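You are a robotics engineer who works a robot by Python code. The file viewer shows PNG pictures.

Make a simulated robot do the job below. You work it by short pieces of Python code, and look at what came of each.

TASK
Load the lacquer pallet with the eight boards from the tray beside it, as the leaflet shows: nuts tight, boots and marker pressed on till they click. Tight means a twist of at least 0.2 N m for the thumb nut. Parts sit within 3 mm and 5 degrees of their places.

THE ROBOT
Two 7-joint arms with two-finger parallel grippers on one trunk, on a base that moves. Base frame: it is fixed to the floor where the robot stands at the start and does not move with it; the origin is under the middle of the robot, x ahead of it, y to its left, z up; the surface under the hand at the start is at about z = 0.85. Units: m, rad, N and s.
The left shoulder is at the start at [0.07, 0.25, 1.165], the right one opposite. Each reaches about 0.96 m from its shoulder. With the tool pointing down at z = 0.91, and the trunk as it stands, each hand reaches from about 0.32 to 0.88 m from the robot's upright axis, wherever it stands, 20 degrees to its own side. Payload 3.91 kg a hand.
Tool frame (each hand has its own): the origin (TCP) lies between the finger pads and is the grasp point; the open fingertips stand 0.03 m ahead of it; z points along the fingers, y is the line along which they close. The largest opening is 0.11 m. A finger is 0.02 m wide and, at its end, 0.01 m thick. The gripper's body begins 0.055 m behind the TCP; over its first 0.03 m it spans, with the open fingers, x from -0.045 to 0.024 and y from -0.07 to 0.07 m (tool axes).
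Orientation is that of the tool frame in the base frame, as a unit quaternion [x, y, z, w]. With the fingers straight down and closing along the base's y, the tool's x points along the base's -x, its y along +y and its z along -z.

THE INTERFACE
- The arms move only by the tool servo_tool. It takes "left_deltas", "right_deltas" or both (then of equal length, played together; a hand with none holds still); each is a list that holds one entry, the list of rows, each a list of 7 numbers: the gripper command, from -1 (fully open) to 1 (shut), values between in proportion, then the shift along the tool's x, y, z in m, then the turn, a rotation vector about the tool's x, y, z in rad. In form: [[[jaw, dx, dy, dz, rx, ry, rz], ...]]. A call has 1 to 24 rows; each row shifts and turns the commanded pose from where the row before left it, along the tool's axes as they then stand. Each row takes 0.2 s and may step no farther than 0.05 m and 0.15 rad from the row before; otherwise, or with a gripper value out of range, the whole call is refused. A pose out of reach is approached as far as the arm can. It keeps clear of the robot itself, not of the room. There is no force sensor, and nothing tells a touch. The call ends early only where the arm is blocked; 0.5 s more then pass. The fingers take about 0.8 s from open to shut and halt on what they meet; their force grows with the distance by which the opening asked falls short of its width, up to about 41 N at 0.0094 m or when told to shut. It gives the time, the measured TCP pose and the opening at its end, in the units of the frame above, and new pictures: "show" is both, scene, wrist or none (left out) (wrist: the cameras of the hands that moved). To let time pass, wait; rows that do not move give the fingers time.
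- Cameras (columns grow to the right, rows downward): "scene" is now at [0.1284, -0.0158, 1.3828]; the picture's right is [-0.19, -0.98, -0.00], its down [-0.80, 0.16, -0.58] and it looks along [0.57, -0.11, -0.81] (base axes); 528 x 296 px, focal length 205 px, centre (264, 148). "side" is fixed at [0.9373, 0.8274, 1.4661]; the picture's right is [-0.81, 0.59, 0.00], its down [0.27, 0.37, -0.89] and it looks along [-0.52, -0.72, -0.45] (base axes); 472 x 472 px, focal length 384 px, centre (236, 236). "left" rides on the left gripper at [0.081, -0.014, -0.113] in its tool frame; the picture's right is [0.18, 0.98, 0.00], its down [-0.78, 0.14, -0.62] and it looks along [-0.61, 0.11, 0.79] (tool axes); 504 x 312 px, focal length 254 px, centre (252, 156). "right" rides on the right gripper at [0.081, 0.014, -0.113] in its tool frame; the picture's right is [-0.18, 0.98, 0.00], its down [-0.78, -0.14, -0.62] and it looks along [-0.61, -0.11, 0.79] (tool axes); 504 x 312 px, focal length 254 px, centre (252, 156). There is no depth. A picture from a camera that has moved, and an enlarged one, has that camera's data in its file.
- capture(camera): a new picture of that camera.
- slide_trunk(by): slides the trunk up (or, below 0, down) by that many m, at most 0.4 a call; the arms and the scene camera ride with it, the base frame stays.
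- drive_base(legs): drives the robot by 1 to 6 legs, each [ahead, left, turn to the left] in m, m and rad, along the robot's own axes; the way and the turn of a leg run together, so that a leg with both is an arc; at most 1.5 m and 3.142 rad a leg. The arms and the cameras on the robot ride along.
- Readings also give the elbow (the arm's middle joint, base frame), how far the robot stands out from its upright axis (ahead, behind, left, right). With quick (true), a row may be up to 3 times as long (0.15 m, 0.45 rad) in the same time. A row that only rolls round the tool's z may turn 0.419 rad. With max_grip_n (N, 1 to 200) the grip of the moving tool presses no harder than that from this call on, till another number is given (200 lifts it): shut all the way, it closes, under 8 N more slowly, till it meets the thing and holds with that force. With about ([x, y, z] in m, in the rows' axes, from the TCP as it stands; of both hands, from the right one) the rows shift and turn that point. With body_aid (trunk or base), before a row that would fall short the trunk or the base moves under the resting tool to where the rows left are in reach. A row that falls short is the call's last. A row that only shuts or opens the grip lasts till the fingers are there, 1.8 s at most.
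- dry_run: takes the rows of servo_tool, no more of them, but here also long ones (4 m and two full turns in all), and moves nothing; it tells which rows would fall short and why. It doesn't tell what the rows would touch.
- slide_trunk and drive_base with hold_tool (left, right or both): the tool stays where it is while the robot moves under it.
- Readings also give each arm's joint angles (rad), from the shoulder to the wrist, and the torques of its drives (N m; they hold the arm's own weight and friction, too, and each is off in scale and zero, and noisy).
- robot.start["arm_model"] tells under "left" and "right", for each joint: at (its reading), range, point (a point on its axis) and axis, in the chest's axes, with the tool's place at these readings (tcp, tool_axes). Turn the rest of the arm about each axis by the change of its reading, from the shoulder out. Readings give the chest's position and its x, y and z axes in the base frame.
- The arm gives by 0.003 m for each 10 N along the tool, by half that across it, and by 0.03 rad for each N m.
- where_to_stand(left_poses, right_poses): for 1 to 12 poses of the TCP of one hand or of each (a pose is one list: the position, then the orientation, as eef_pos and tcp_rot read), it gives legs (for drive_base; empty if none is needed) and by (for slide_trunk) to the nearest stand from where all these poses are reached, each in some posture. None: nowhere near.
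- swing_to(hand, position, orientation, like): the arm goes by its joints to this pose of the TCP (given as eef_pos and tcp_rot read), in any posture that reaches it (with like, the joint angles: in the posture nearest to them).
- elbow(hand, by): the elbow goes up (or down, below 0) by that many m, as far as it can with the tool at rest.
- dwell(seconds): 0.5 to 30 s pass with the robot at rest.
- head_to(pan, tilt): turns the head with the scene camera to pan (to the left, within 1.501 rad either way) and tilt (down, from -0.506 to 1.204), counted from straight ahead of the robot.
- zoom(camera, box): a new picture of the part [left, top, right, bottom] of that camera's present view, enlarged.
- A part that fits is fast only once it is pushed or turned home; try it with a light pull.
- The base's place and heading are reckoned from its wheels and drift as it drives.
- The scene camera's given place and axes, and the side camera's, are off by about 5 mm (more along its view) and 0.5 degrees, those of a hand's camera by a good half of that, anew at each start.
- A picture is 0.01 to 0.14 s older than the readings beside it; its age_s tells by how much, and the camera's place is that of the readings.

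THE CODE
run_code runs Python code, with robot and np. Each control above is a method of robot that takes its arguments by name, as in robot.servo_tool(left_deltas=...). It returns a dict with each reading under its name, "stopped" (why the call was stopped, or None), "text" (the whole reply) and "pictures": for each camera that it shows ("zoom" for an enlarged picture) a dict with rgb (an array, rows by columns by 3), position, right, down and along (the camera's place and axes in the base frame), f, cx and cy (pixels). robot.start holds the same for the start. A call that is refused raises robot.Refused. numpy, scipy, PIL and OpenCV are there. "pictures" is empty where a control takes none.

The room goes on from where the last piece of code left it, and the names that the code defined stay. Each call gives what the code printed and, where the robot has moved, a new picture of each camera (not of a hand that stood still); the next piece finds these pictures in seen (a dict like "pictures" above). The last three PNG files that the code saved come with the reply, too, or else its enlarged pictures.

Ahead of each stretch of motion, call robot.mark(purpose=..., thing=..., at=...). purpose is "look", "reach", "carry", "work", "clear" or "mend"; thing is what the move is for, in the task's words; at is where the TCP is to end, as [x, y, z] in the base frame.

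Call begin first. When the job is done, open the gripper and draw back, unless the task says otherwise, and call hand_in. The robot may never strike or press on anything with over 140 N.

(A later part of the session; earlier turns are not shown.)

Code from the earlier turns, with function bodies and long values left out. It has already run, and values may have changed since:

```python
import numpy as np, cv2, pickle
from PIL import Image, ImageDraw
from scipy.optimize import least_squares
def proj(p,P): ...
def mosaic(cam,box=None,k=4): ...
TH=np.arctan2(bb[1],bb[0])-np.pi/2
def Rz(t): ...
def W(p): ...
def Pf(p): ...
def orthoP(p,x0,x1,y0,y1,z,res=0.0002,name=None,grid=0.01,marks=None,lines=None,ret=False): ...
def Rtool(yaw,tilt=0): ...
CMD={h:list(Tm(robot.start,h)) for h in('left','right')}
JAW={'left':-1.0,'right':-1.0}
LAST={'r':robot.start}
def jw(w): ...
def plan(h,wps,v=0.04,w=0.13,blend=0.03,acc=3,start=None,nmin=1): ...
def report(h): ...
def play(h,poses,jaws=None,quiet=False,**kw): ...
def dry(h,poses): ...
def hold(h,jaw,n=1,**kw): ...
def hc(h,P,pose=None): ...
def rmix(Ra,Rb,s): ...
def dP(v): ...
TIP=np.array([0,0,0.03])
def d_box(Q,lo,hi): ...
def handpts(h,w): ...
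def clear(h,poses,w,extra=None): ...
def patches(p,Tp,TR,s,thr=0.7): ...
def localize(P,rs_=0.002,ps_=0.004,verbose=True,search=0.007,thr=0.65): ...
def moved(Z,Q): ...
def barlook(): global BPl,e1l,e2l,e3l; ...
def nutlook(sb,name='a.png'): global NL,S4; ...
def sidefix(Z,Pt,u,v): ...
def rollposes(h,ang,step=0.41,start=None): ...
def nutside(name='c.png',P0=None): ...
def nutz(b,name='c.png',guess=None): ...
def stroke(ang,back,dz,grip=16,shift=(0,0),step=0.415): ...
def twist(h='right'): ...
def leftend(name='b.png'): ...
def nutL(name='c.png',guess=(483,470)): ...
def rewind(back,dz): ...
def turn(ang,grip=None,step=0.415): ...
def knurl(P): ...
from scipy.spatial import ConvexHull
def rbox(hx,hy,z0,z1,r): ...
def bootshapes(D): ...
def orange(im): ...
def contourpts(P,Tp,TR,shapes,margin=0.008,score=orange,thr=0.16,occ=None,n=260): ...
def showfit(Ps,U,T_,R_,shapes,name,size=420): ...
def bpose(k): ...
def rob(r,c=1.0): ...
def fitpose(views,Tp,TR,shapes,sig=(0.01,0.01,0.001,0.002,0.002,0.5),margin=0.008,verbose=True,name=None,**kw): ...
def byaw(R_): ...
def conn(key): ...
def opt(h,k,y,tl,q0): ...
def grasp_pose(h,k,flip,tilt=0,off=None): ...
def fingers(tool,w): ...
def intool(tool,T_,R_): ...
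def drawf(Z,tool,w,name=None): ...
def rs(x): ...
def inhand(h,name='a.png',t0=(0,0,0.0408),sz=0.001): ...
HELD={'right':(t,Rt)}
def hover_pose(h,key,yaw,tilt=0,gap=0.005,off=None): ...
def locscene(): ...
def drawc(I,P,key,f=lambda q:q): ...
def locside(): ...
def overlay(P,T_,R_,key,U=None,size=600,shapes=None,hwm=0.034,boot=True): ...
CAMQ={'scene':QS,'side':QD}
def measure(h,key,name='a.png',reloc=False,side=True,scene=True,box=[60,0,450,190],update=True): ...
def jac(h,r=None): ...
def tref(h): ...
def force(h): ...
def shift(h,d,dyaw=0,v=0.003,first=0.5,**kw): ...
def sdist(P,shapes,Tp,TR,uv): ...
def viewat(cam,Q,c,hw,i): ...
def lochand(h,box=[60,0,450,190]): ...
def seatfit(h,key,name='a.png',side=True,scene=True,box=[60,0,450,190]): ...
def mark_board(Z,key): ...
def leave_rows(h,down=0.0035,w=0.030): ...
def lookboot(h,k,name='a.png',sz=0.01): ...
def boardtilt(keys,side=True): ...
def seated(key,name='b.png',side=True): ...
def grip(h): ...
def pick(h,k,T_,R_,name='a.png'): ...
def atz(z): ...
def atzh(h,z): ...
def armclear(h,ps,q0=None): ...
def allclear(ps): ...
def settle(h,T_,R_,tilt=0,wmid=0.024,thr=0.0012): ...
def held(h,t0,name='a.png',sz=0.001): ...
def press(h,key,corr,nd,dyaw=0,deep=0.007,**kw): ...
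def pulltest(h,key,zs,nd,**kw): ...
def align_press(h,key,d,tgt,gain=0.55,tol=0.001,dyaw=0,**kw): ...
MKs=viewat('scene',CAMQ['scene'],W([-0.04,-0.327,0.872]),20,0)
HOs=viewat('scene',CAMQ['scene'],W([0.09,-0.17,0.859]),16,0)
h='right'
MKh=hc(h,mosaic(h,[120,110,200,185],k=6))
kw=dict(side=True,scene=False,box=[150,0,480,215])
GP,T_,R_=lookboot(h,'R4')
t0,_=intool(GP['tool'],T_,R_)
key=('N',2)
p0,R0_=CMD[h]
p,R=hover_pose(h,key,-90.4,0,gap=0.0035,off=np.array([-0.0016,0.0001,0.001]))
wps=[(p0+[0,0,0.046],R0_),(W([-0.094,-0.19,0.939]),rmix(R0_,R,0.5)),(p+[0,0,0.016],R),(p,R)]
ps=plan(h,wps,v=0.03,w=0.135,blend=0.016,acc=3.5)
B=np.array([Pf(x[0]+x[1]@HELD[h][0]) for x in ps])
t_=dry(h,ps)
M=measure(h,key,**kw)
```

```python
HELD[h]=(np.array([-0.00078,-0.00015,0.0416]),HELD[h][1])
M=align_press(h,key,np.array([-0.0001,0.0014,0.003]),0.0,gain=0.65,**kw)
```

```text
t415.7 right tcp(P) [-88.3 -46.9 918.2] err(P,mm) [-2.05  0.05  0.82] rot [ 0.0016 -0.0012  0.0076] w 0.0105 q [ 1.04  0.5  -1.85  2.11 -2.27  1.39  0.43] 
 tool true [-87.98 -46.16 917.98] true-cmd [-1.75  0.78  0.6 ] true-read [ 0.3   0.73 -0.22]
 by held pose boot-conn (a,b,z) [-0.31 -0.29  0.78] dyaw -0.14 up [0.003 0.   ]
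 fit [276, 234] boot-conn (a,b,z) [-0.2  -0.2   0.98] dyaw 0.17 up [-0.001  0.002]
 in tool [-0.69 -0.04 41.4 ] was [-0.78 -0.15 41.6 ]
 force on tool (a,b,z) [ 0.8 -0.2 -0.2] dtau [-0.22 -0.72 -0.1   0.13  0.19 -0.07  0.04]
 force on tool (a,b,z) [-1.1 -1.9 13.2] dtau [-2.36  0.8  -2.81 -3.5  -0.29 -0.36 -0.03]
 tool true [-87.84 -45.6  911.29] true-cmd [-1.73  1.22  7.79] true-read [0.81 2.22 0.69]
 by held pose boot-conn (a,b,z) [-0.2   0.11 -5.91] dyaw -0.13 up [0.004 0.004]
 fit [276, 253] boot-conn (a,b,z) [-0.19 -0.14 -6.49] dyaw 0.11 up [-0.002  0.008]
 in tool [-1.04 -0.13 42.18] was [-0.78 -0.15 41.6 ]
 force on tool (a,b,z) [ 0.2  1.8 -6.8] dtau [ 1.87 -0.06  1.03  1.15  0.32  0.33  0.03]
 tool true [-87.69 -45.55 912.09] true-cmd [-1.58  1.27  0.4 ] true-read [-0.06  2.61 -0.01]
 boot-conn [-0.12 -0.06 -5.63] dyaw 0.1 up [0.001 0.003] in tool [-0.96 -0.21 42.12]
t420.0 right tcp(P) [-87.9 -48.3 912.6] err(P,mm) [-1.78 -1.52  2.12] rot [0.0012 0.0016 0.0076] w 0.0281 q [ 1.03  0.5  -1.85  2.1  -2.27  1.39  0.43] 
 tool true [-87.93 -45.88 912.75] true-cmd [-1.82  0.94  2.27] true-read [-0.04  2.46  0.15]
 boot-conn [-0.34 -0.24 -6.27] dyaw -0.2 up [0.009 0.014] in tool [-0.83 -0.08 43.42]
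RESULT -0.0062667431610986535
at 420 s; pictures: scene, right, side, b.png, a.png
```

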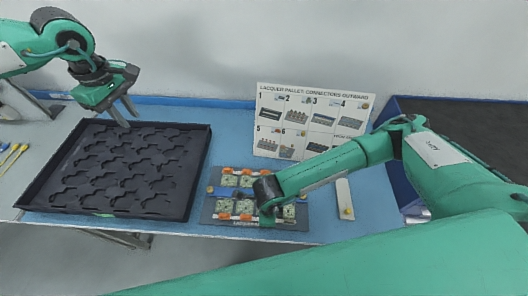

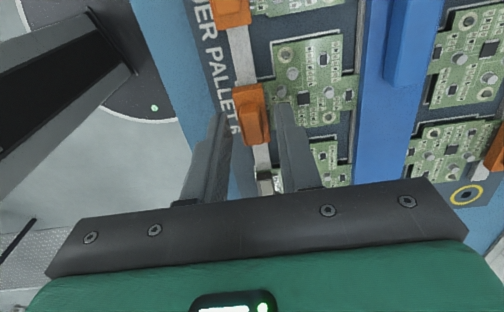

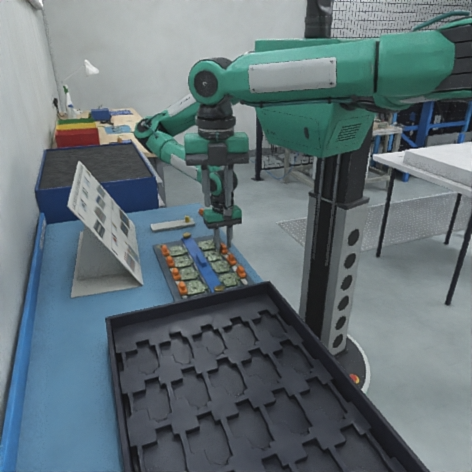

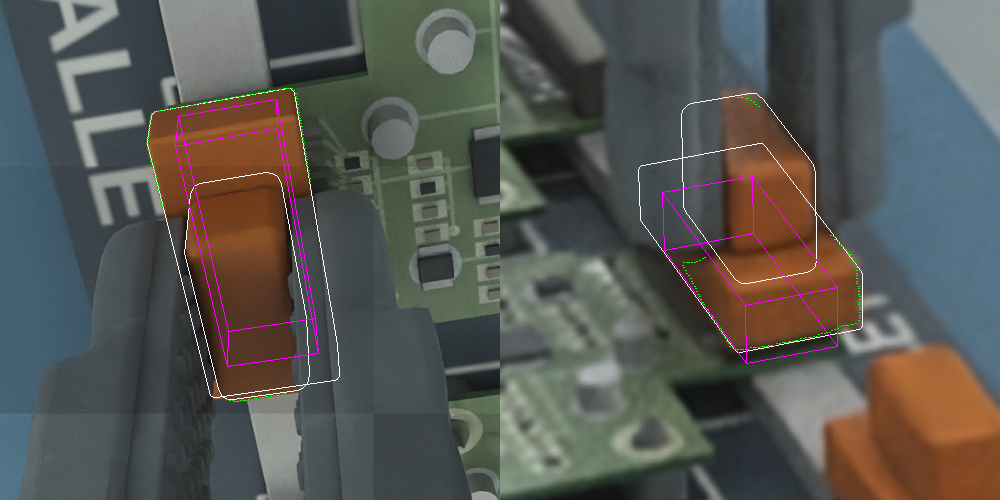

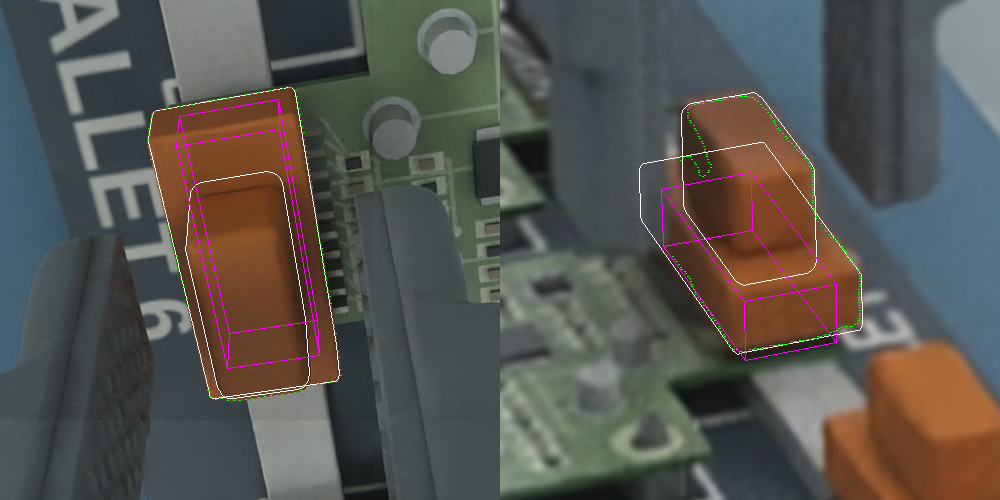

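```python
h='right';report(h);print(np.round(Pf(CMD[h][0])*1000,1),JAW)
p0,R0_=CMD[h];p,R=grasp_pose(h,'R5',-180,0,off=np.array([0.0002,0.0003,0.0018]))
wps=[(p0+[0,0,0.03],R0_),(p+[0,0,0.042],R),(p,R)]
ps=plan(h,wps,v=0.036,w=0.135,blend=0.018,acc=3.5)
print(np.array([np.round(Pf(x[0]+x[1]@TIP)*1000) for x in ps]),armclear(h,ps)[0].min(0));t_=dry(h,ps);print(t_[:300]);assert t_.startswith('every row')
robot.mark(purpose='reach',thing='boot',at=[float(x) for x in p])
play(h,ps,jw(0.030),max_grip_n=200)
GP,T_,R_=lookboot(h,'R5');d,dy=settle(h,T_,R_)
CAMQ['scene']=locscene()
Image.fromarray(np.vstack([seated(('N',k),None) for k in (0,1,2)])).save('b.png')
boardtilt([('N',1),('N',2)])
```

```text
t420.0 right tcp(P) [-87.9 -48.3 912.6] err(P,mm) [-1.78 -1.52  2.12] rot [0.0012 0.0016 0.0076] w 0.0281 q [ 1.03  0.5  -1.85  2.1  -2.27  1.39  0.43] 
[-86.1 -46.8 910.5] {'left': 0.49090909090909085, 'right': 0.49090909090909085}
[[ -86.  -47.  888.]
 [ -86.  -50.  904.]
 [ -89.  -75.  910.]
 [ -92. -111.  909.]
 [ -96. -146.  908.]
 [ -99. -181.  907.]
 [-103. -216.  906.]
 [-106. -252.  905.]
 [-110. -287.  904.]
 [-113. -322.  903.]
 [-117. -357.  902.]
 [-120. -392.  900.]
 [-121. -403.  879.]
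 [-121. -403.  864.]
 [-121. -403.  859.]] [259. 241.   0.  10.]
every row is in reach
t424.0 right tcp(P) [-120.4 -404.2  890.1] err(P,mm) [ 1.01 -1.49  1.5 ] rot [-0.0023 -0.0033  0.0056] w 0.0299 q [ 0.95  1.49 -2.1   2.28 -2.57  0.85 -0.18] 
 boot in tool [ 0.42 -1.34 40.56] yaw -0.1 cmd-frame z 848.0 read tip above shoulder 1.7
 settle [-1.33  0.28  0.24] dyaw 0.1
 loc: boards 8 n 181 rms 0.15 shift [ 0.29 -2.06 -0.36] rot [ 0.0026 -0.0005  0.0011] 
('N', 0) boot-conn [-0.36  0.15 -5.84] dyaw 0.2 up [0.023 0.023]
('N', 1) boot-conn [-0.33  0.22 -5.87] dyaw 0.4 up [0.023 0.026]
('N', 2) boot-conn [-0.56 -0.46 -6.11] dyaw -0.1 up [0.039 0.028]
scene ('N', 1) 22 dz inner/mid/outer [-0.56  0.05  0.64]
scene ('N', 2) 22 dz inner/mid/outer [-0.97  0.06  1.06]
side ('N', 1) 20 dz inner/mid/outer [-0.06 -0.06 -0.06]
side ('N', 2) 20 dz inner/mid/outer [ 0.14  0.07 -0.01]
at 424 s; pictures: scene, right, side, a.png, b.png
```

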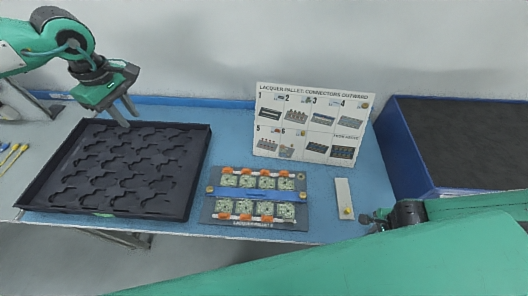

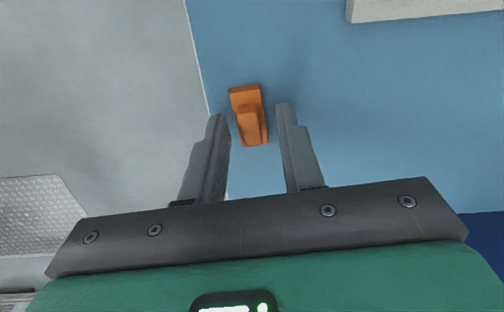

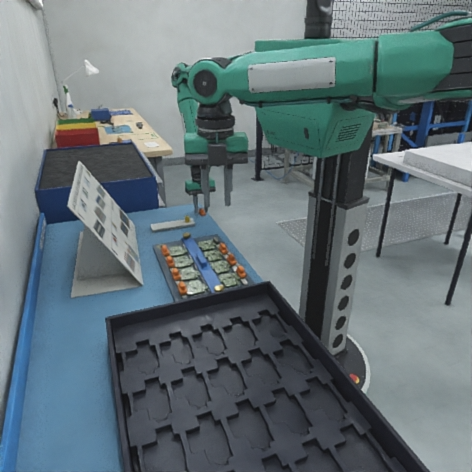

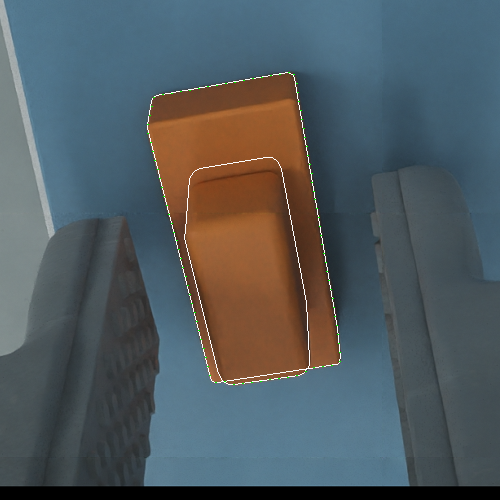

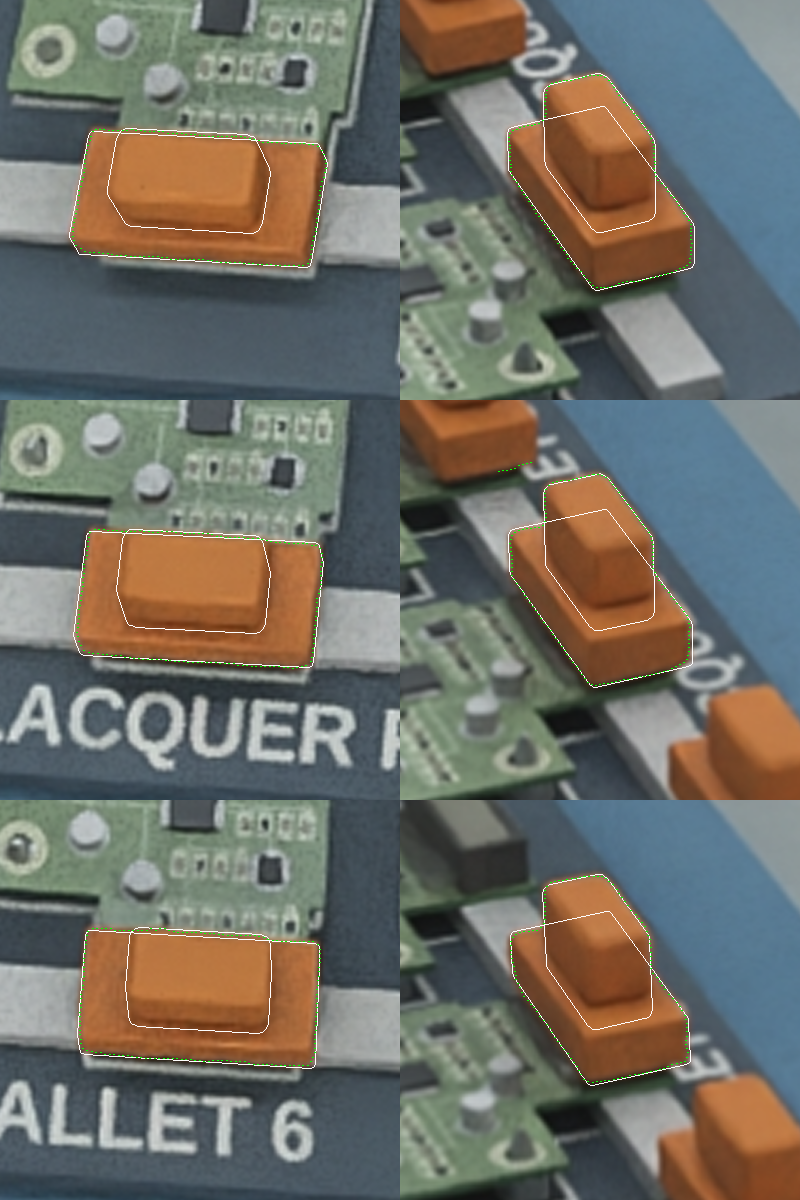

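```python
t0,_=intool(GP['tool'],T_,R_);t0[1]=0
hold(h,1.0,max_grip_n=200,quiet=True);held(h,t0,'b.png',sz=0.0005)
assert 0.0098<LAST['r']['right_grip_width']<0.0125
key=('N',3);p0,R0_=CMD[h]
p,R=hover_pose(h,key,-90.3,0,gap=0.0035,off=np.array([-0.0014,0.0007,0.0009]))
wps=[(p0+[0,0,0.042],R0_),(p+[0,0,0.016],R),(p,R)]
ps=plan(h,wps,v=0.03,w=0.135,blend=0.016,acc=3.5)
B=np.array([Pf(x[0]+x[1]@HELD[h][0]) for x in ps]);print(np.round(B*1000))
t_=dry(h,ps);print(len(ps),t_[:300]);assert t_.startswith('every row')
robot.mark(purpose='carry',thing='boot',at=[float(x) for x in p])
play(h,ps);tref(h)
H0=HELD[h];M=measure(h,key,**kw)
```

```text
fit: n [279] inl 1.00 med 0.04 pos [-121.17 -403.03  848.49] yaw 94.7 tilt [-0.003 -0.001]
 w 11.1 held [-0.18  0.1  40.11] yaw 0.1 up [-0.004 -0.001 -1.   ]
[[-121. -403.  854.]
 [-121. -403.  868.]
 [-121. -397.  888.]
 [-117. -370.  891.]
 [-114. -342.  891.]
 [-111. -314.  892.]
 [-107. -286.  892.]
 [-104. -258.  892.]
 [-101. -230.  893.]
 [ -97. -202.  893.]
 [ -94. -174.  894.]
 [ -91. -147.  894.]
 [ -88. -127.  891.]
 [ -87. -121.  882.]
 [ -87. -121.  878.]]
15 every row is in reach
t428.7 right tcp(P) [ -89.6 -122.1  918.9] err(P,mm) [-2.02 -0.86  0.59] rot [0.     0.     0.0105] w 0.0111 q [ 1.    0.71 -1.87  2.23 -2.34  1.36  0.36] 
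 tool true [ -89.41 -120.81  918.64] true-cmd [-1.82  0.44  0.33] true-read [ 0.2   1.3  -0.26]
 by held pose boot-conn (a,b,z) [-0.62 -0.42  2.93] dyaw 0.17 up [0.005 0.001]
 fit [280, 221] boot-conn (a,b,z) [-0.62 -0.56  2.57] dyaw 0.32 up [-0.     0.006]
 in tool [-0.32  0.1  40.47] was [-0.18  0.1  40.11]
at 429 s; pictures: scene, right, side, b.png, a.png
```

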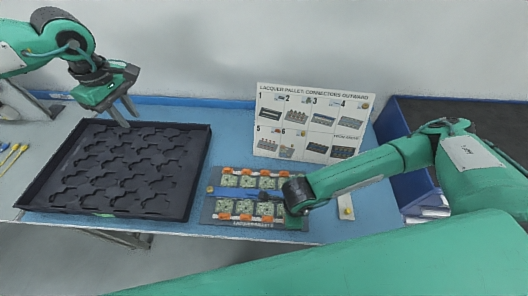

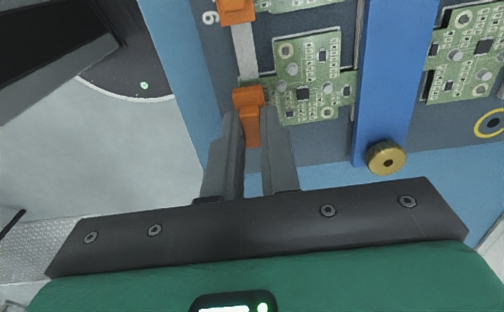

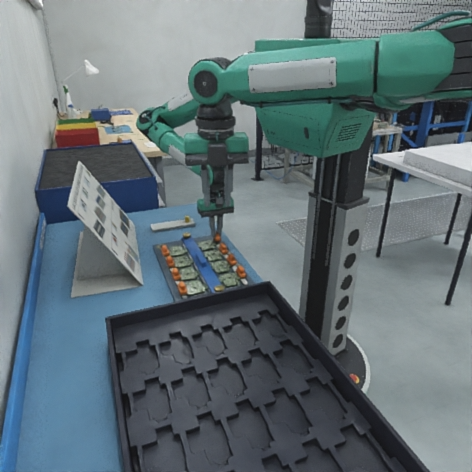

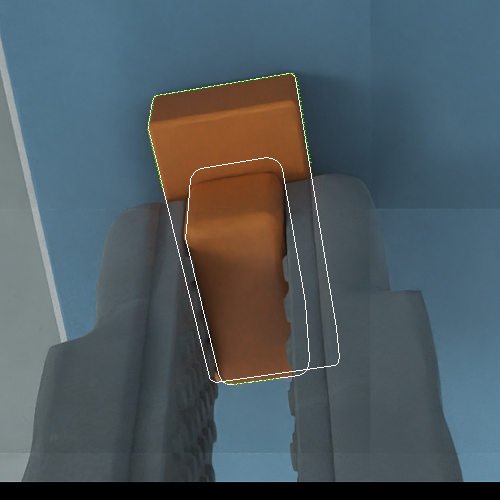

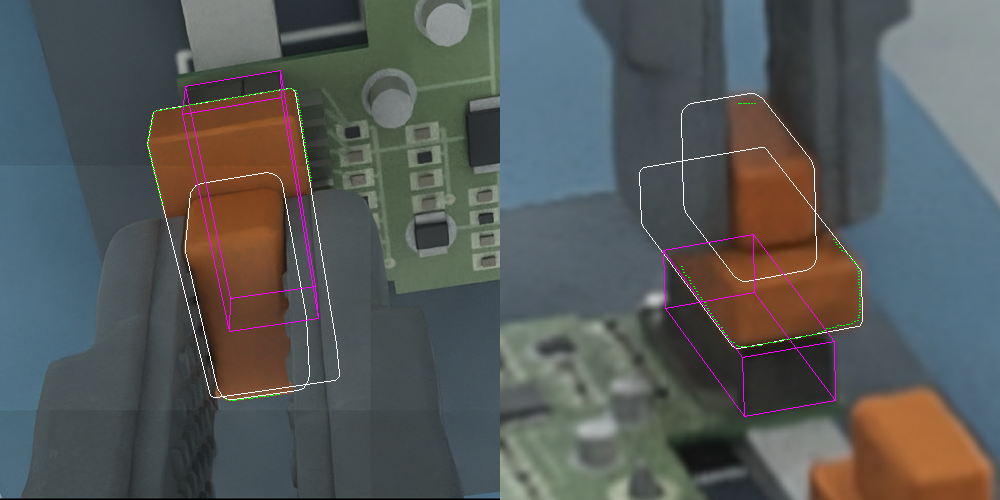

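```python
def align_press(h,key,d,tgt,gain=0.55,tol=0.001,dyaw=0,**kw):
    e=d-np.array([0,tgt,0])
    robot.mark(purpose='carry',thing='boot',at=[float(x) for x in CMD[h][0]+dP([-e[0],-e[1],0.0011-d[2]])])
    shift(h,[-gain*e[0],-gain*e[1],min(-0.0005,0.0011-d[2])],dyaw,v=0.002);tref(h)
    M=measure(h,key,update=False,**kw);e=M['d']-[0,tgt,0];nd=(M['Q']['tool'][0]-CMD[h][0])[2]
    if np.abs(e[:2]).max()<tol: print('RESULT',press(h,key,-0.6*e[:2],float(np.clip(nd,0.0009,0.0016)),**kw))
    else: print('still off',e)
    return M
M=align_press(h,key,M['d']+[0.00015,0,0],0.0,gain=0.65,**kw)
```

```text
t429.6 right tcp(P) [ -88.9 -122.1  918.7] err(P,mm) [-1.6  -1.23  1.86] rot [0.     0.     0.0105] w 0.0111 q [ 1.    0.71 -1.87  2.23 -2.34  1.36  0.36] 
 tool true [ -88.63 -120.65  917.53] true-cmd [-1.34  0.24  0.69] true-read [ 0.26  1.48 -1.17]
 by held pose boot-conn (a,b,z) [ 0.16 -0.4   1.47] dyaw 0.32 up [0.    0.006]
 fit [280, 220] boot-conn (a,b,z) [ 0.17 -0.37  1.6 ] dyaw 0.35 up [-0.005  0.01 ]
 in tool [-0.3   0.12 40.34] was [-0.32  0.1  40.47]
 force on tool (a,b,z) [ 1.  -0.7  0.2] dtau [-0.35 -1.04 -0.15  0.15  0.22 -0.13 -0.02]
 force on tool (a,b,z) [ 1.  -3.5 17.4] dtau [-4.05 -1.17 -3.4  -3.64 -0.03 -0.79 -0.01]
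 tool true [ -88.87 -120.2   909.85] true-cmd [-1.48  0.46  7.78] true-read [-0.08  1.89 -0.65]
 by held pose boot-conn (a,b,z) [-0.06 -0.03 -6.22] dyaw 0.28 up [-0.001  0.008]
 fit [280, 253] boot-conn (a,b,z) [-0.13 -0.14 -6.31] dyaw 0.48 up [-0.007  0.011]
 in tool [-0.43  0.04 40.55] was [-0.32  0.1  40.47]
 force on tool (a,b,z) [ 0.6 -0.4 -1.6] dtau [-0.42 -1.35  0.5   0.8  -0.06  0.13  0.08]
 tool true [ -88.7  -120.29  909.95] true-cmd [-1.31  0.37  0.  ] true-read [-0.03  1.88 -0.95]
 boot-conn [-0.1  -0.15 -6.3 ] dyaw 0.4 up [-0.003  0.005] in tool [-0.37 -0.16 40.65]
t433.8 right tcp(P) [ -88.8 -122.5  910.1] err(P,mm) [-1.39 -1.84  1.35] rot [-0.004  -0.002   0.0033] w 0.0278 q [ 0.99  0.7  -1.87  2.21 -2.36  1.35  0.36] 
 tool true [ -88.87 -120.68  909.29] true-cmd [-1.48 -0.02  0.55] true-read [-0.09  1.82 -0.81]
 boot-conn [-0.23 -0.19 -6.72] dyaw 0.2 up [0.001 0.002] in tool [-0.01 -0.14 40.42]
RESULT -0.006723656147490709
at 434 s; pictures: scene, right, side, b.png, a.png
```

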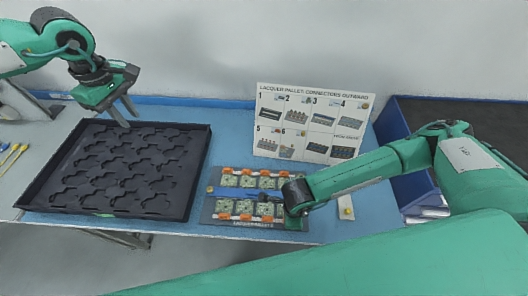

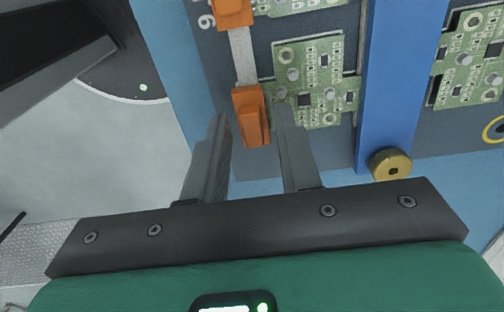

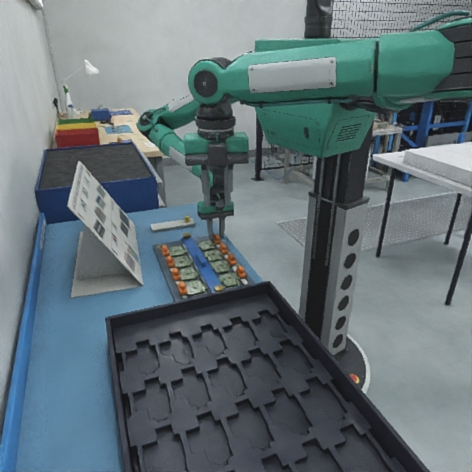

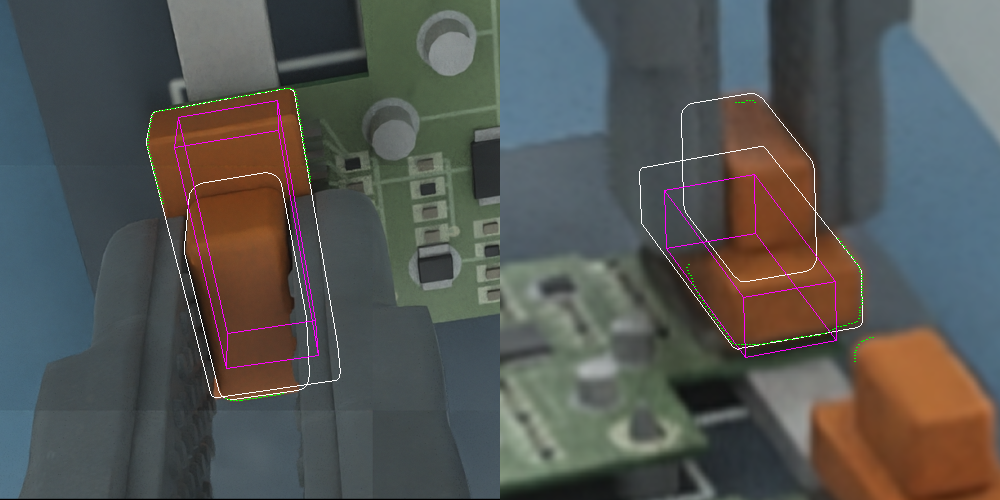

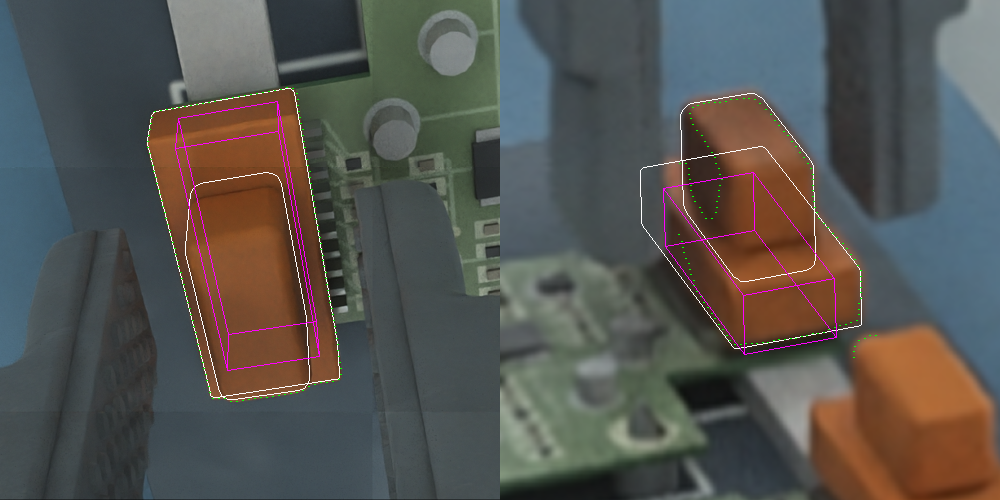

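```python
def yellow(im):
    f=cv2.GaussianBlur(im.astype(np.float32),(0,0),0.8);R_,G_,B_=f[...,0],f[...,1],f[...,2]
    return (np.minimum(R_,G_)-B_-0.6*np.maximum(0,R_-G_))/(f.sum(2)/3+25)
AN=np.linspace(0,2*np.pi,48,endpoint=False)
def ring(r,z): return np.c_[r*np.cos(AN),r*np.sin(AN),np.full(48,z)]
def mkshape(r,H,c=0.0015): return [np.vstack([ring(r,0),ring(r,H-c),ring(r-c,H)])]
CAMQ['side']=locside()
MKd=viewat('side',CAMQ['side'],W([-0.04,-0.327,0.872]),16,1)
for v in (MKs,MKd): v['eo']=0.0
T0=W([-0.04,-0.327,0.8605]);I3=np.eye(3)
T_,R_,U=fitpose([(MKs,None),(MKd,None)],T0,I3,mkshape(0.009,0.022),sig=(0.01,0.01,0.003,0.0002,0.0002,0.0002),score=yellow,thr=0.36)
Th,_,Uh=fitpose([(MKh,None)],T_,I3,mkshape(0.009,0.022),sig=(0.01,0.01,0.001,0.0002,0.0002,0.0002),score=yellow,thr=0.36)
def rs(x):
    S=mkshape(x[3]/1000,x[4]/1000,abs(x[5])/1000);Tp=W(x[:3]/1000);r=[]
    for P,uv,Tq in ((MKs,U[0],Tp),(MKd,U[1],Tp),(MKh,Uh[0],Tp+dP(x[6:9]/1000))):
        r.append(sdist(P,S,Tq,I3,uv)*np.linalg.norm(Tq-P['position'])/P['f']/0.00015)
    return np.r_[rob(np.concatenate(r)),(x[8]+1.0)/0.3]
s_=least_squares(lambda y:rs(y-2000),np.r_[Pf(T_)*1000,9,22,1.5,(Th-T_)@Rz(TH)*1000]+2000,diff_step=1e-6);x=s_.x-2000;print(np.round(x,2),np.median(np.abs(s_.fun))*0.15)
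MK=W(x[:3]/1000);MS=mkshape(x[3]/1000,x[4]/1000,abs(x[5])/1000);MKD=x[3:6]/1000
def fitring(P,c0,z=0.859,occ=None,r0=0.0122,show=None):
    """centre of the yellow ring on the plate"""
    res=0.0001;hw=0.018;im=orthoP(P,c0[0]-hw,c0[0]+hw,c0[1]-hw,c0[1]+hw,z,res);s=yellow(im)
    ii,jj=np.nonzero(s>0.4);A=c0[0]+hw-(ii+0.5)*res;B=c0[1]+hw-(jj+0.5)*res
    if occ is not None:
        uv=proj(P,W(np.c_[A,B,np.full(len(A),z)]));ok=np.ones(len(A),bool)
        for S in occ:
            eq=ConvexHull(proj(P,S)).equations;ok&=(uv@eq[:,:2].T+eq[:,2]).max(1)>0.001*P['f']/0.17
        A,B=A[ok],B[ok]
    k=np.abs(np.hypot(A-c0[0],B-c0[1])-r0)<0.004;A,B=A[k],B[k]
    f=lambda y:(np.hypot(A*1000-y[0],B*1000-y[1])-y[2])
    y=least_squares(f,[c0[0]*1000,c0[1]*1000,r0*1000]).x
    print(' ring',np.round(y,2),'n',len(A),'sd %.2f'%f(y).std());return y/1000,im
y,im=fitring(HOs,(0.09,-0.17))
Image.fromarray(np.hstack([showfit([MKs,MKd],U,MK,I3,MS,'ret',size=400),showfit([MKh],Uh,MK+dP(x[6:9]/1000),I3,MS,'ret',size=400)])).save('a.png')
```

```text
loc: boards 8 n 150 rms 0.16 shift [ 0.    1.23 -3.14] rot [-0.0026 -0.0004 -0.    ] 
 fit: n [449, 333] inl 0.35 med 0.28 pos [ -40.28 -327.52  859.11] yaw 15.0 tilt [-0.  0.]
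 fit: n [266] inl 0.46 med 0.27 pos [ -42.93 -325.14  857.06] yaw 15.0 tilt [0. 0.]
[ -40.94 -327.45  860.05    8.49   21.05    1.38   -1.23    1.32   -0.46] 0.15552338589262507
 ring [  89.75 -170.21   11.77] n 16263 sd 0.64
at 434 s; pictures: a.png
```

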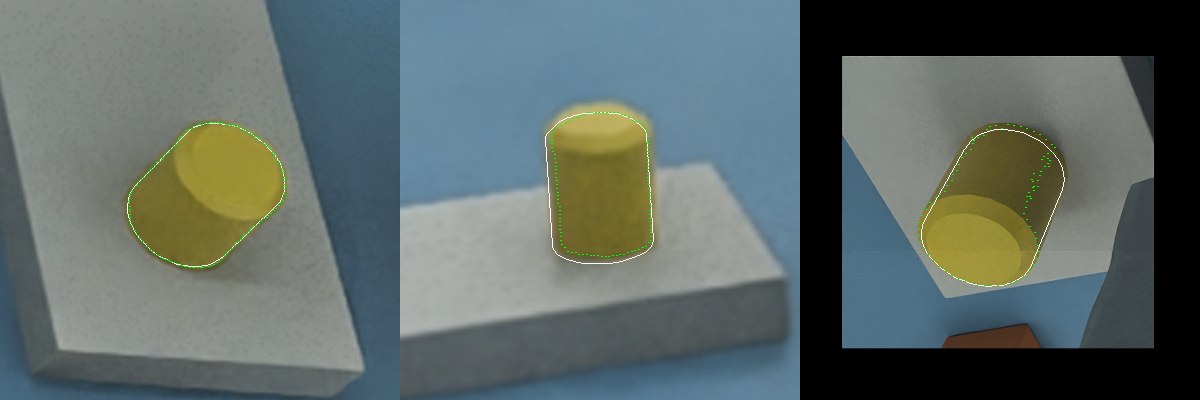

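```python
def yellow(im):
    f=cv2.GaussianBlur(im.astype(np.float32),(0,0),0.8);R_,G_,B_=f[...,0],f[...,1],f[...,2]
    return (np.minimum(R_,G_)-B_-0.45*np.maximum(0,R_-G_))/(f.sum(2)/3+15)
YK=dict(score=yellow,thr=0.19)
MS=mkshape(0.009,0.022,0.0015)
MK,_,U=fitpose([(MKs,None),(MKd,None)],MK,I3,MS,sig=(0.01,0.01,0.003,0.0002,0.0002,0.0002),**YK)
Th,_,Uh=fitpose([(MKh,None)],MK,I3,MS,sig=(0.01,0.01,0.003,0.0002,0.0002,0.0002),**YK)
Image.fromarray(np.hstack([showfit([MKs,MKd],U,MK,I3,MS,'ret',size=400),showfit([MKh],Uh,Th,I3,MS,'ret',size=400)])).save('b.png')
assert np.linalg.norm(Pf(MK)-[-0.041,-0.3273,0.8595])<0.002
p0,R0_=CMD[h];R=Rtool(-90.3);P=Pf(MK);P[2]=0.8595+0.0065+0.03
p=W(P-np.array([0.0003,0.0001,0.0012]))
wps=[(p0+[0,0,0.03],R0_),(p+[0,0,0.045],R),(p,R)]
ps=plan(h,wps,v=0.03,w=0.135,blend=0.016,acc=3.5)
print(np.array([np.round(Pf(x[0]+x[1]@TIP)*1000) for x in ps]));t_=dry(h,ps);print(t_[:300]);assert t_.startswith('every row')
robot.mark(purpose='reach',thing='marker',at=[float(x) for x in p])
play(h,ps,[jw(0.028)]*2+[jw(0.036)]*(len(ps)-2),max_grip_n=200)
def lookmk(T0,sz=0.003,name='a.png'):
    P=hc(h,mosaic(h,[195,70,315,185],k=6));w=LAST['r'][h+'_grip_width']
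    T_,_,U=fitpose([(P,fingers(P['tool'],w))],T0,I3,MS,sig=(0.01,0.01,sz,0.0002,0.0002,0.0002),**YK)
    t=intool(P['tool'],T_,I3)[0];print(' marker in tool',np.round(t*1000,2))
    Image.fromarray(showfit([P],U,T_,I3,MS,'ret',size=600)).save(name);return P,T_,t
GP,T_,t=lookmk(MK)
```

```text
fit: n [470, 357] inl 0.81 med 0.14 pos [ -41.49 -326.87  860.52] yaw 15.0 tilt [-0.  0.]
 fit: n [291] inl 1.00 med 0.04 pos [ -41.66 -326.34  858.95] yaw 15.0 tilt [ 0. -0.]
[[ -87. -121.  884.]
 [ -87. -121.  898.]
 [ -84. -137.  909.]
 [ -78. -165.  909.]
 [ -72. -192.  909.]
 [ -65. -220.  909.]
 [ -59. -247.  909.]
 [ -53. -275.  910.]
 [ -47. -302.  910.]
 [ -42. -326.  901.]
 [ -42. -327.  881.]
 [ -42. -327.  869.]
 [ -42. -327.  865.]]
every row is in reach
t437.4 right tcp(P) [ -41.7 -327.4  895.3] err(P,mm) [ 0.06 -0.45  0.5 ] rot [-0.004  -0.0019  0.0066] w 0.0356 q [ 1.03  1.27 -1.97  2.21 -2.35  1.   -0.09] 
 fit: n [290] inl 1.00 med 0.03 pos [ -41.29 -328.54  859.53] yaw 15.0 tilt [ 0. -0.]
 marker in tool [-1.44  0.42 35.28]
at 437 s; pictures: scene, right, side, b.png, a.png
```

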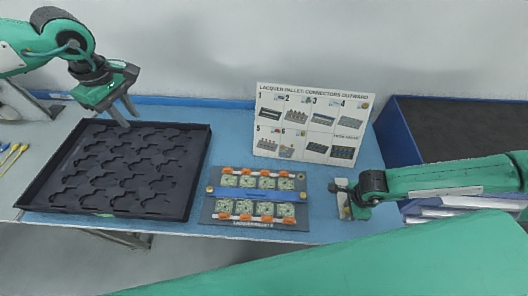

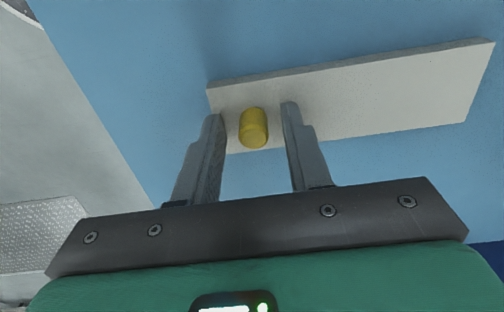

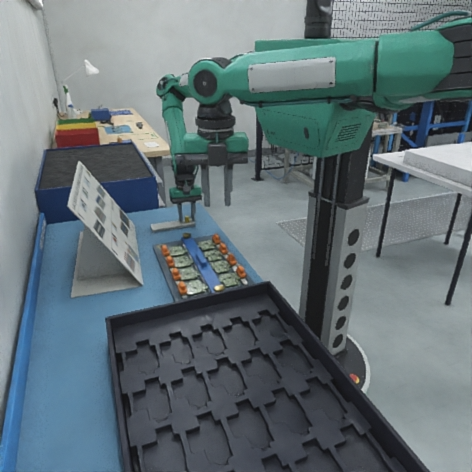

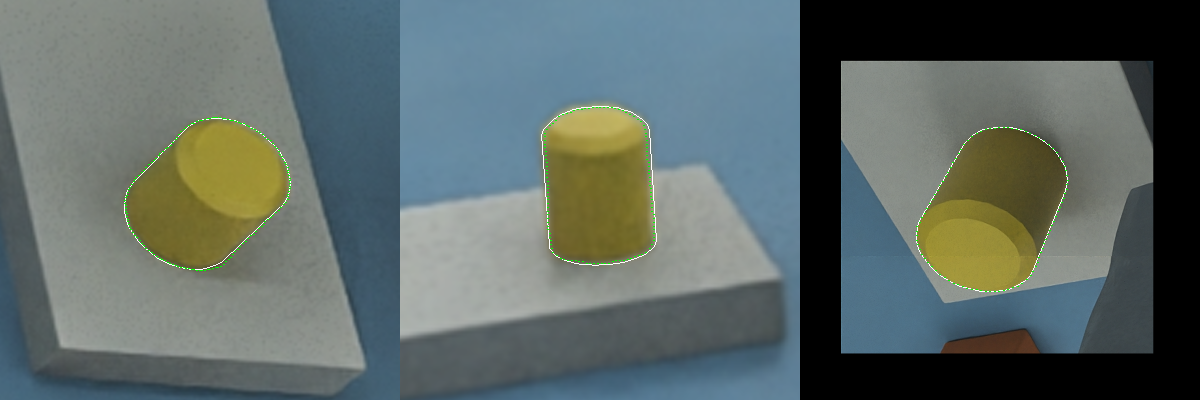

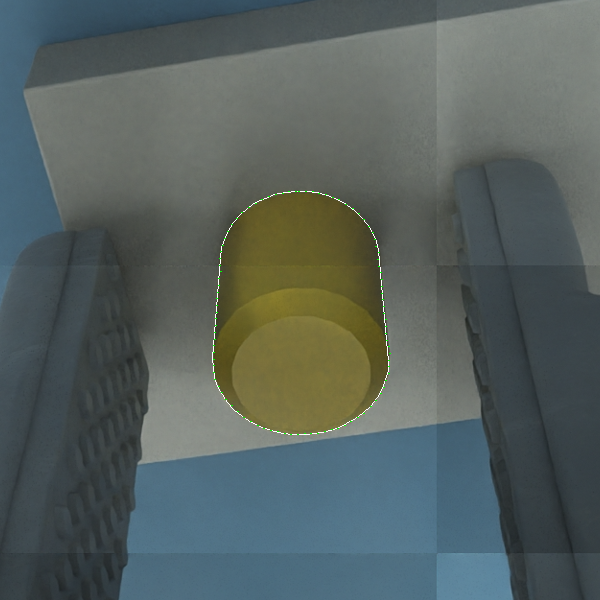

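```python
hold(h,1.0,max_grip_n=200)
w=LAST['r']['right_grip_width'];assert 0.015<w<0.019
GP2,T2,t2=lookmk(GP['tool'][0]+GP['tool'][1]@[t[0],0,t[2]],sz=0.001,name='b.png')
HOLE=W([0.0899,-0.1702,0.859]);p0,R0_=CMD[h];R=R0_
p=HOLE+[0,0,0.014]-R@t2-dP([-0.0012,0.0010,0.001])
up=[(p0+[0,0,z],R0_) for z in (0.002,0.007)]
ps=up+plan(h,[(p0+[0,0,0.036],R0_),(p+[0,0,0.02],R),(p,R)],v=0.026,blend=0.014,acc=2.5,start=up[-1])
print(np.array([np.round(Pf(x[0]+x[1]@t2)*1000) for x in ps]),clear(h,ps,0.018));t_=dry(h,ps);print(t_[:300]);assert t_.startswith('every row')
robot.mark(purpose='carry',thing='marker',at=[float(x) for x in p])
play(h,ps);tref(h)
MH=t2.copy()
def measmk(name='a.png',update=False):
    global MH
    Q=lochand(h,[20,0,300,190]);tool=Q['tool'];w=LAST['r'][h+'_grip_width'];occ=fingers(tool,w)
    P=hc(h,mosaic(h,[195,60,315,185],k=6),pose=tool);Tp=tool[0]+tool[1]@MH
    Zd=viewat('side',CAMQ['side'],HOLE+[0,0,0.012],16,1);Zd['eo']=0.0001
    print(' held: marker-hole',np.round((Tp-HOLE)@Rz(TH)*1000,2))
    T_,R_,U=fitpose([(P,occ),(Zd,occ)],Tp,I3,MS,sig=(0.003,0.003,0.001,0.005,0.005,0.0002),margin=0.002,**YK)
    d=(T_-HOLE)@Rz(TH);t3=intool(tool,T_,R_)[0];print(' fit: marker-hole',np.round(d*1000,2),'in tool',np.round(t3*1000,2),'was',np.round(MH*1000,2))
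    if update: MH=t3
    ims=[]
    for V,u in zip((P,Zd),U):
        Tc=T_;c=proj(V,Tc+[0,0,0.002]);hw=0.028*V['f']/((Tc-V['position'])@V['along']);s=700/(2*hw)
        M_=np.array([[s,0,-(c[0]-hw)*s+0.5*s-0.5],[0,s,-(c[1]-hw)*s+0.5*s-0.5]])
        I=Image.fromarray(cv2.warpAffine(np.asarray(V['rgb']).astype(np.uint8),M_,(700,700),flags=cv2.INTER_CUBIC));dr=ImageDraw.Draw(I);f=lambda q:(q-(c-hw))*s
        q=proj(V,T_+MS[0]@R_.T);q=f(q[ConvexHull(q).vertices]);dr.line([tuple(x) for x in np.vstack([q,q[:1]])],fill=(255,255,255))
        for rr in (0.0044,0.01177):
            for x in f(proj(V,HOLE+ring(rr,0))): dr.ellipse([x[0]-1,x[1]-1,x[0]+1,x[1]+1],fill=(255,0,255))
        ims.append(np.array(I))
    Image.fromarray(np.hstack(ims)).save(name)
    return dict(Q=Q,P=P,Zd=Zd,d=d,held=(Tp-HOLE)@Rz(TH),T=T_,occ=occ)
M=measmk()
```

```text
t438.0 right tcp(P) [ -41.7 -327.4  895.6] err(P,mm) [ 0.06 -0.45  0.8 ] rot [-0.004  -0.0019  0.0066] w 0.0164 q [ 1.03  1.27 -1.97  2.21 -2.35  1.   -0.1 ] 
 fit: n [281] inl 1.00 med 0.03 pos [ -41.93 -328.7   859.24] yaw 15.0 tilt [-0.  0.]
 marker in tool [-1.6  -0.2  35.56]
[[ -42. -329.  861.]
 [ -42. -329.  866.]
 [ -42. -329.  873.]
 [ -41. -327.  890.]
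 [ -26. -309.  895.]
 [  -9. -290.  894.]
 [   7. -271.  894.]
 [  23. -252.  894.]
 [  39. -233.  893.]
 [  55. -213.  893.]
 [  72. -194.  892.]
 [  88. -175.  890.]
 [  91. -171.  877.]
 [  91. -171.  872.]] [ 56. 179. 289.]
every row is in reach
t441.4 right tcp(P) [  90.3 -169.   909.2] err(P,mm) [-1.02  0.65  1.64] rot [-0.004  -0.0019  0.0066] w 0.0164 q [ 1.17  0.83 -1.83  1.88 -2.04  1.15 -0.12] 
 tool true [  90.35 -167.94  909.88] true-cmd [-0.96  1.66  2.31] true-read [0.06 1.02 0.68]
 held: marker-hole [ 0.47  0.56 15.32]
 fit: n [324, 146] inl 0.74 med 0.07 pos [  90.42 -169.46  874.63] yaw 15.0 tilt [-0.     0.004]
 fit: marker-hole [ 0.52  0.74 15.63] in tool [-1.42 -0.15 35.25] was [-1.6  -0.2  35.56]
at 441 s; pictures: scene, right, side, b.png, a.png
```

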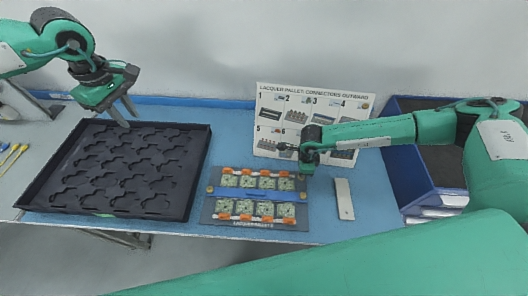

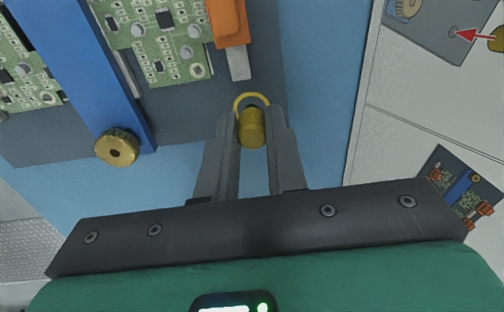

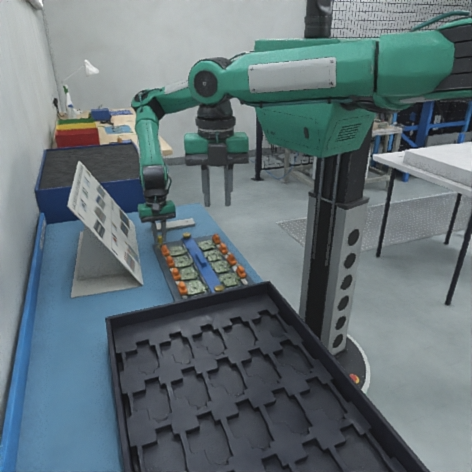

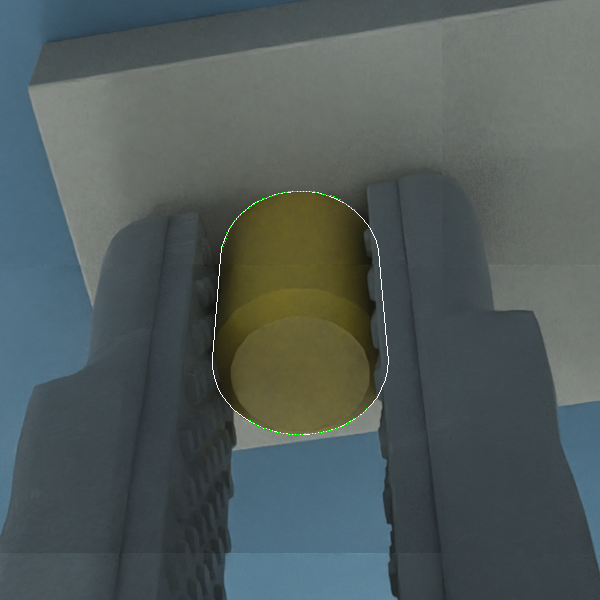

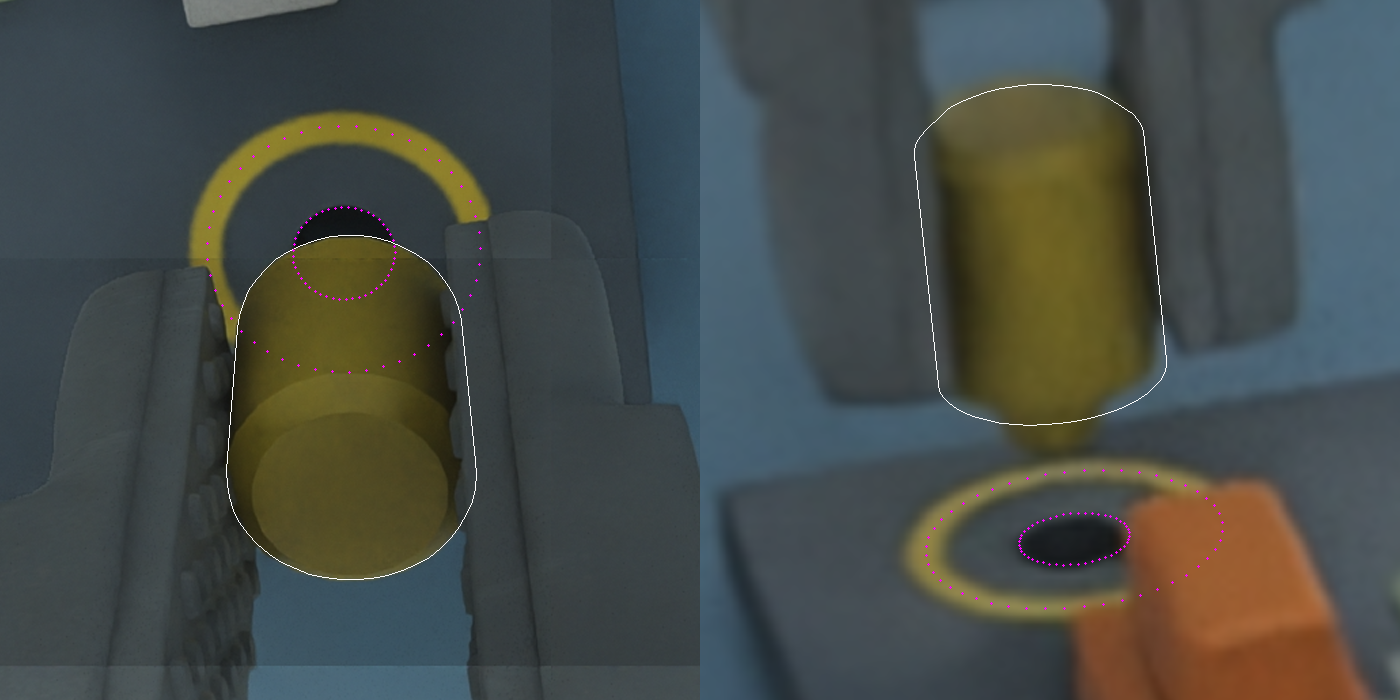

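```python
MH=np.array([-0.00128,-0.00015,0.0349])
robot.mark(purpose='carry',thing='marker',at=[float(x) for x in CMD[h][0]+dP([-.0004,-.0006,-.0075])])
shift(h,[-0.0004,-0.0006,-0.0075],0,v=0.0025);tref(h)
M=measmk()
```

```text
t442.2 right tcp(P) [  90.2 -171.   901.8] err(P,mm) [-0.68 -0.84  1.74] rot [-0.004  -0.0019  0.0066] w 0.0164 q [ 1.16  0.83 -1.83  1.87 -2.05  1.14 -0.12] 
 tool true [  89.62 -168.51  901.63] true-cmd [-1.28  1.69  1.57] true-read [-0.61  2.53 -0.17]
 held: marker-hole [-0.41  0.27  7.74]
 fit: n [298, 193] inl 0.62 med 0.08 pos [  89.44 -170.45  865.68] yaw 15.0 tilt [-0.    -0.001]
 fit: marker-hole [-0.46 -0.25  6.68] in tool [-1.8  -0.21 35.96] was [-1.28 -0.15 34.9 ]
at 442 s; pictures: scene, right, side, a.png
```

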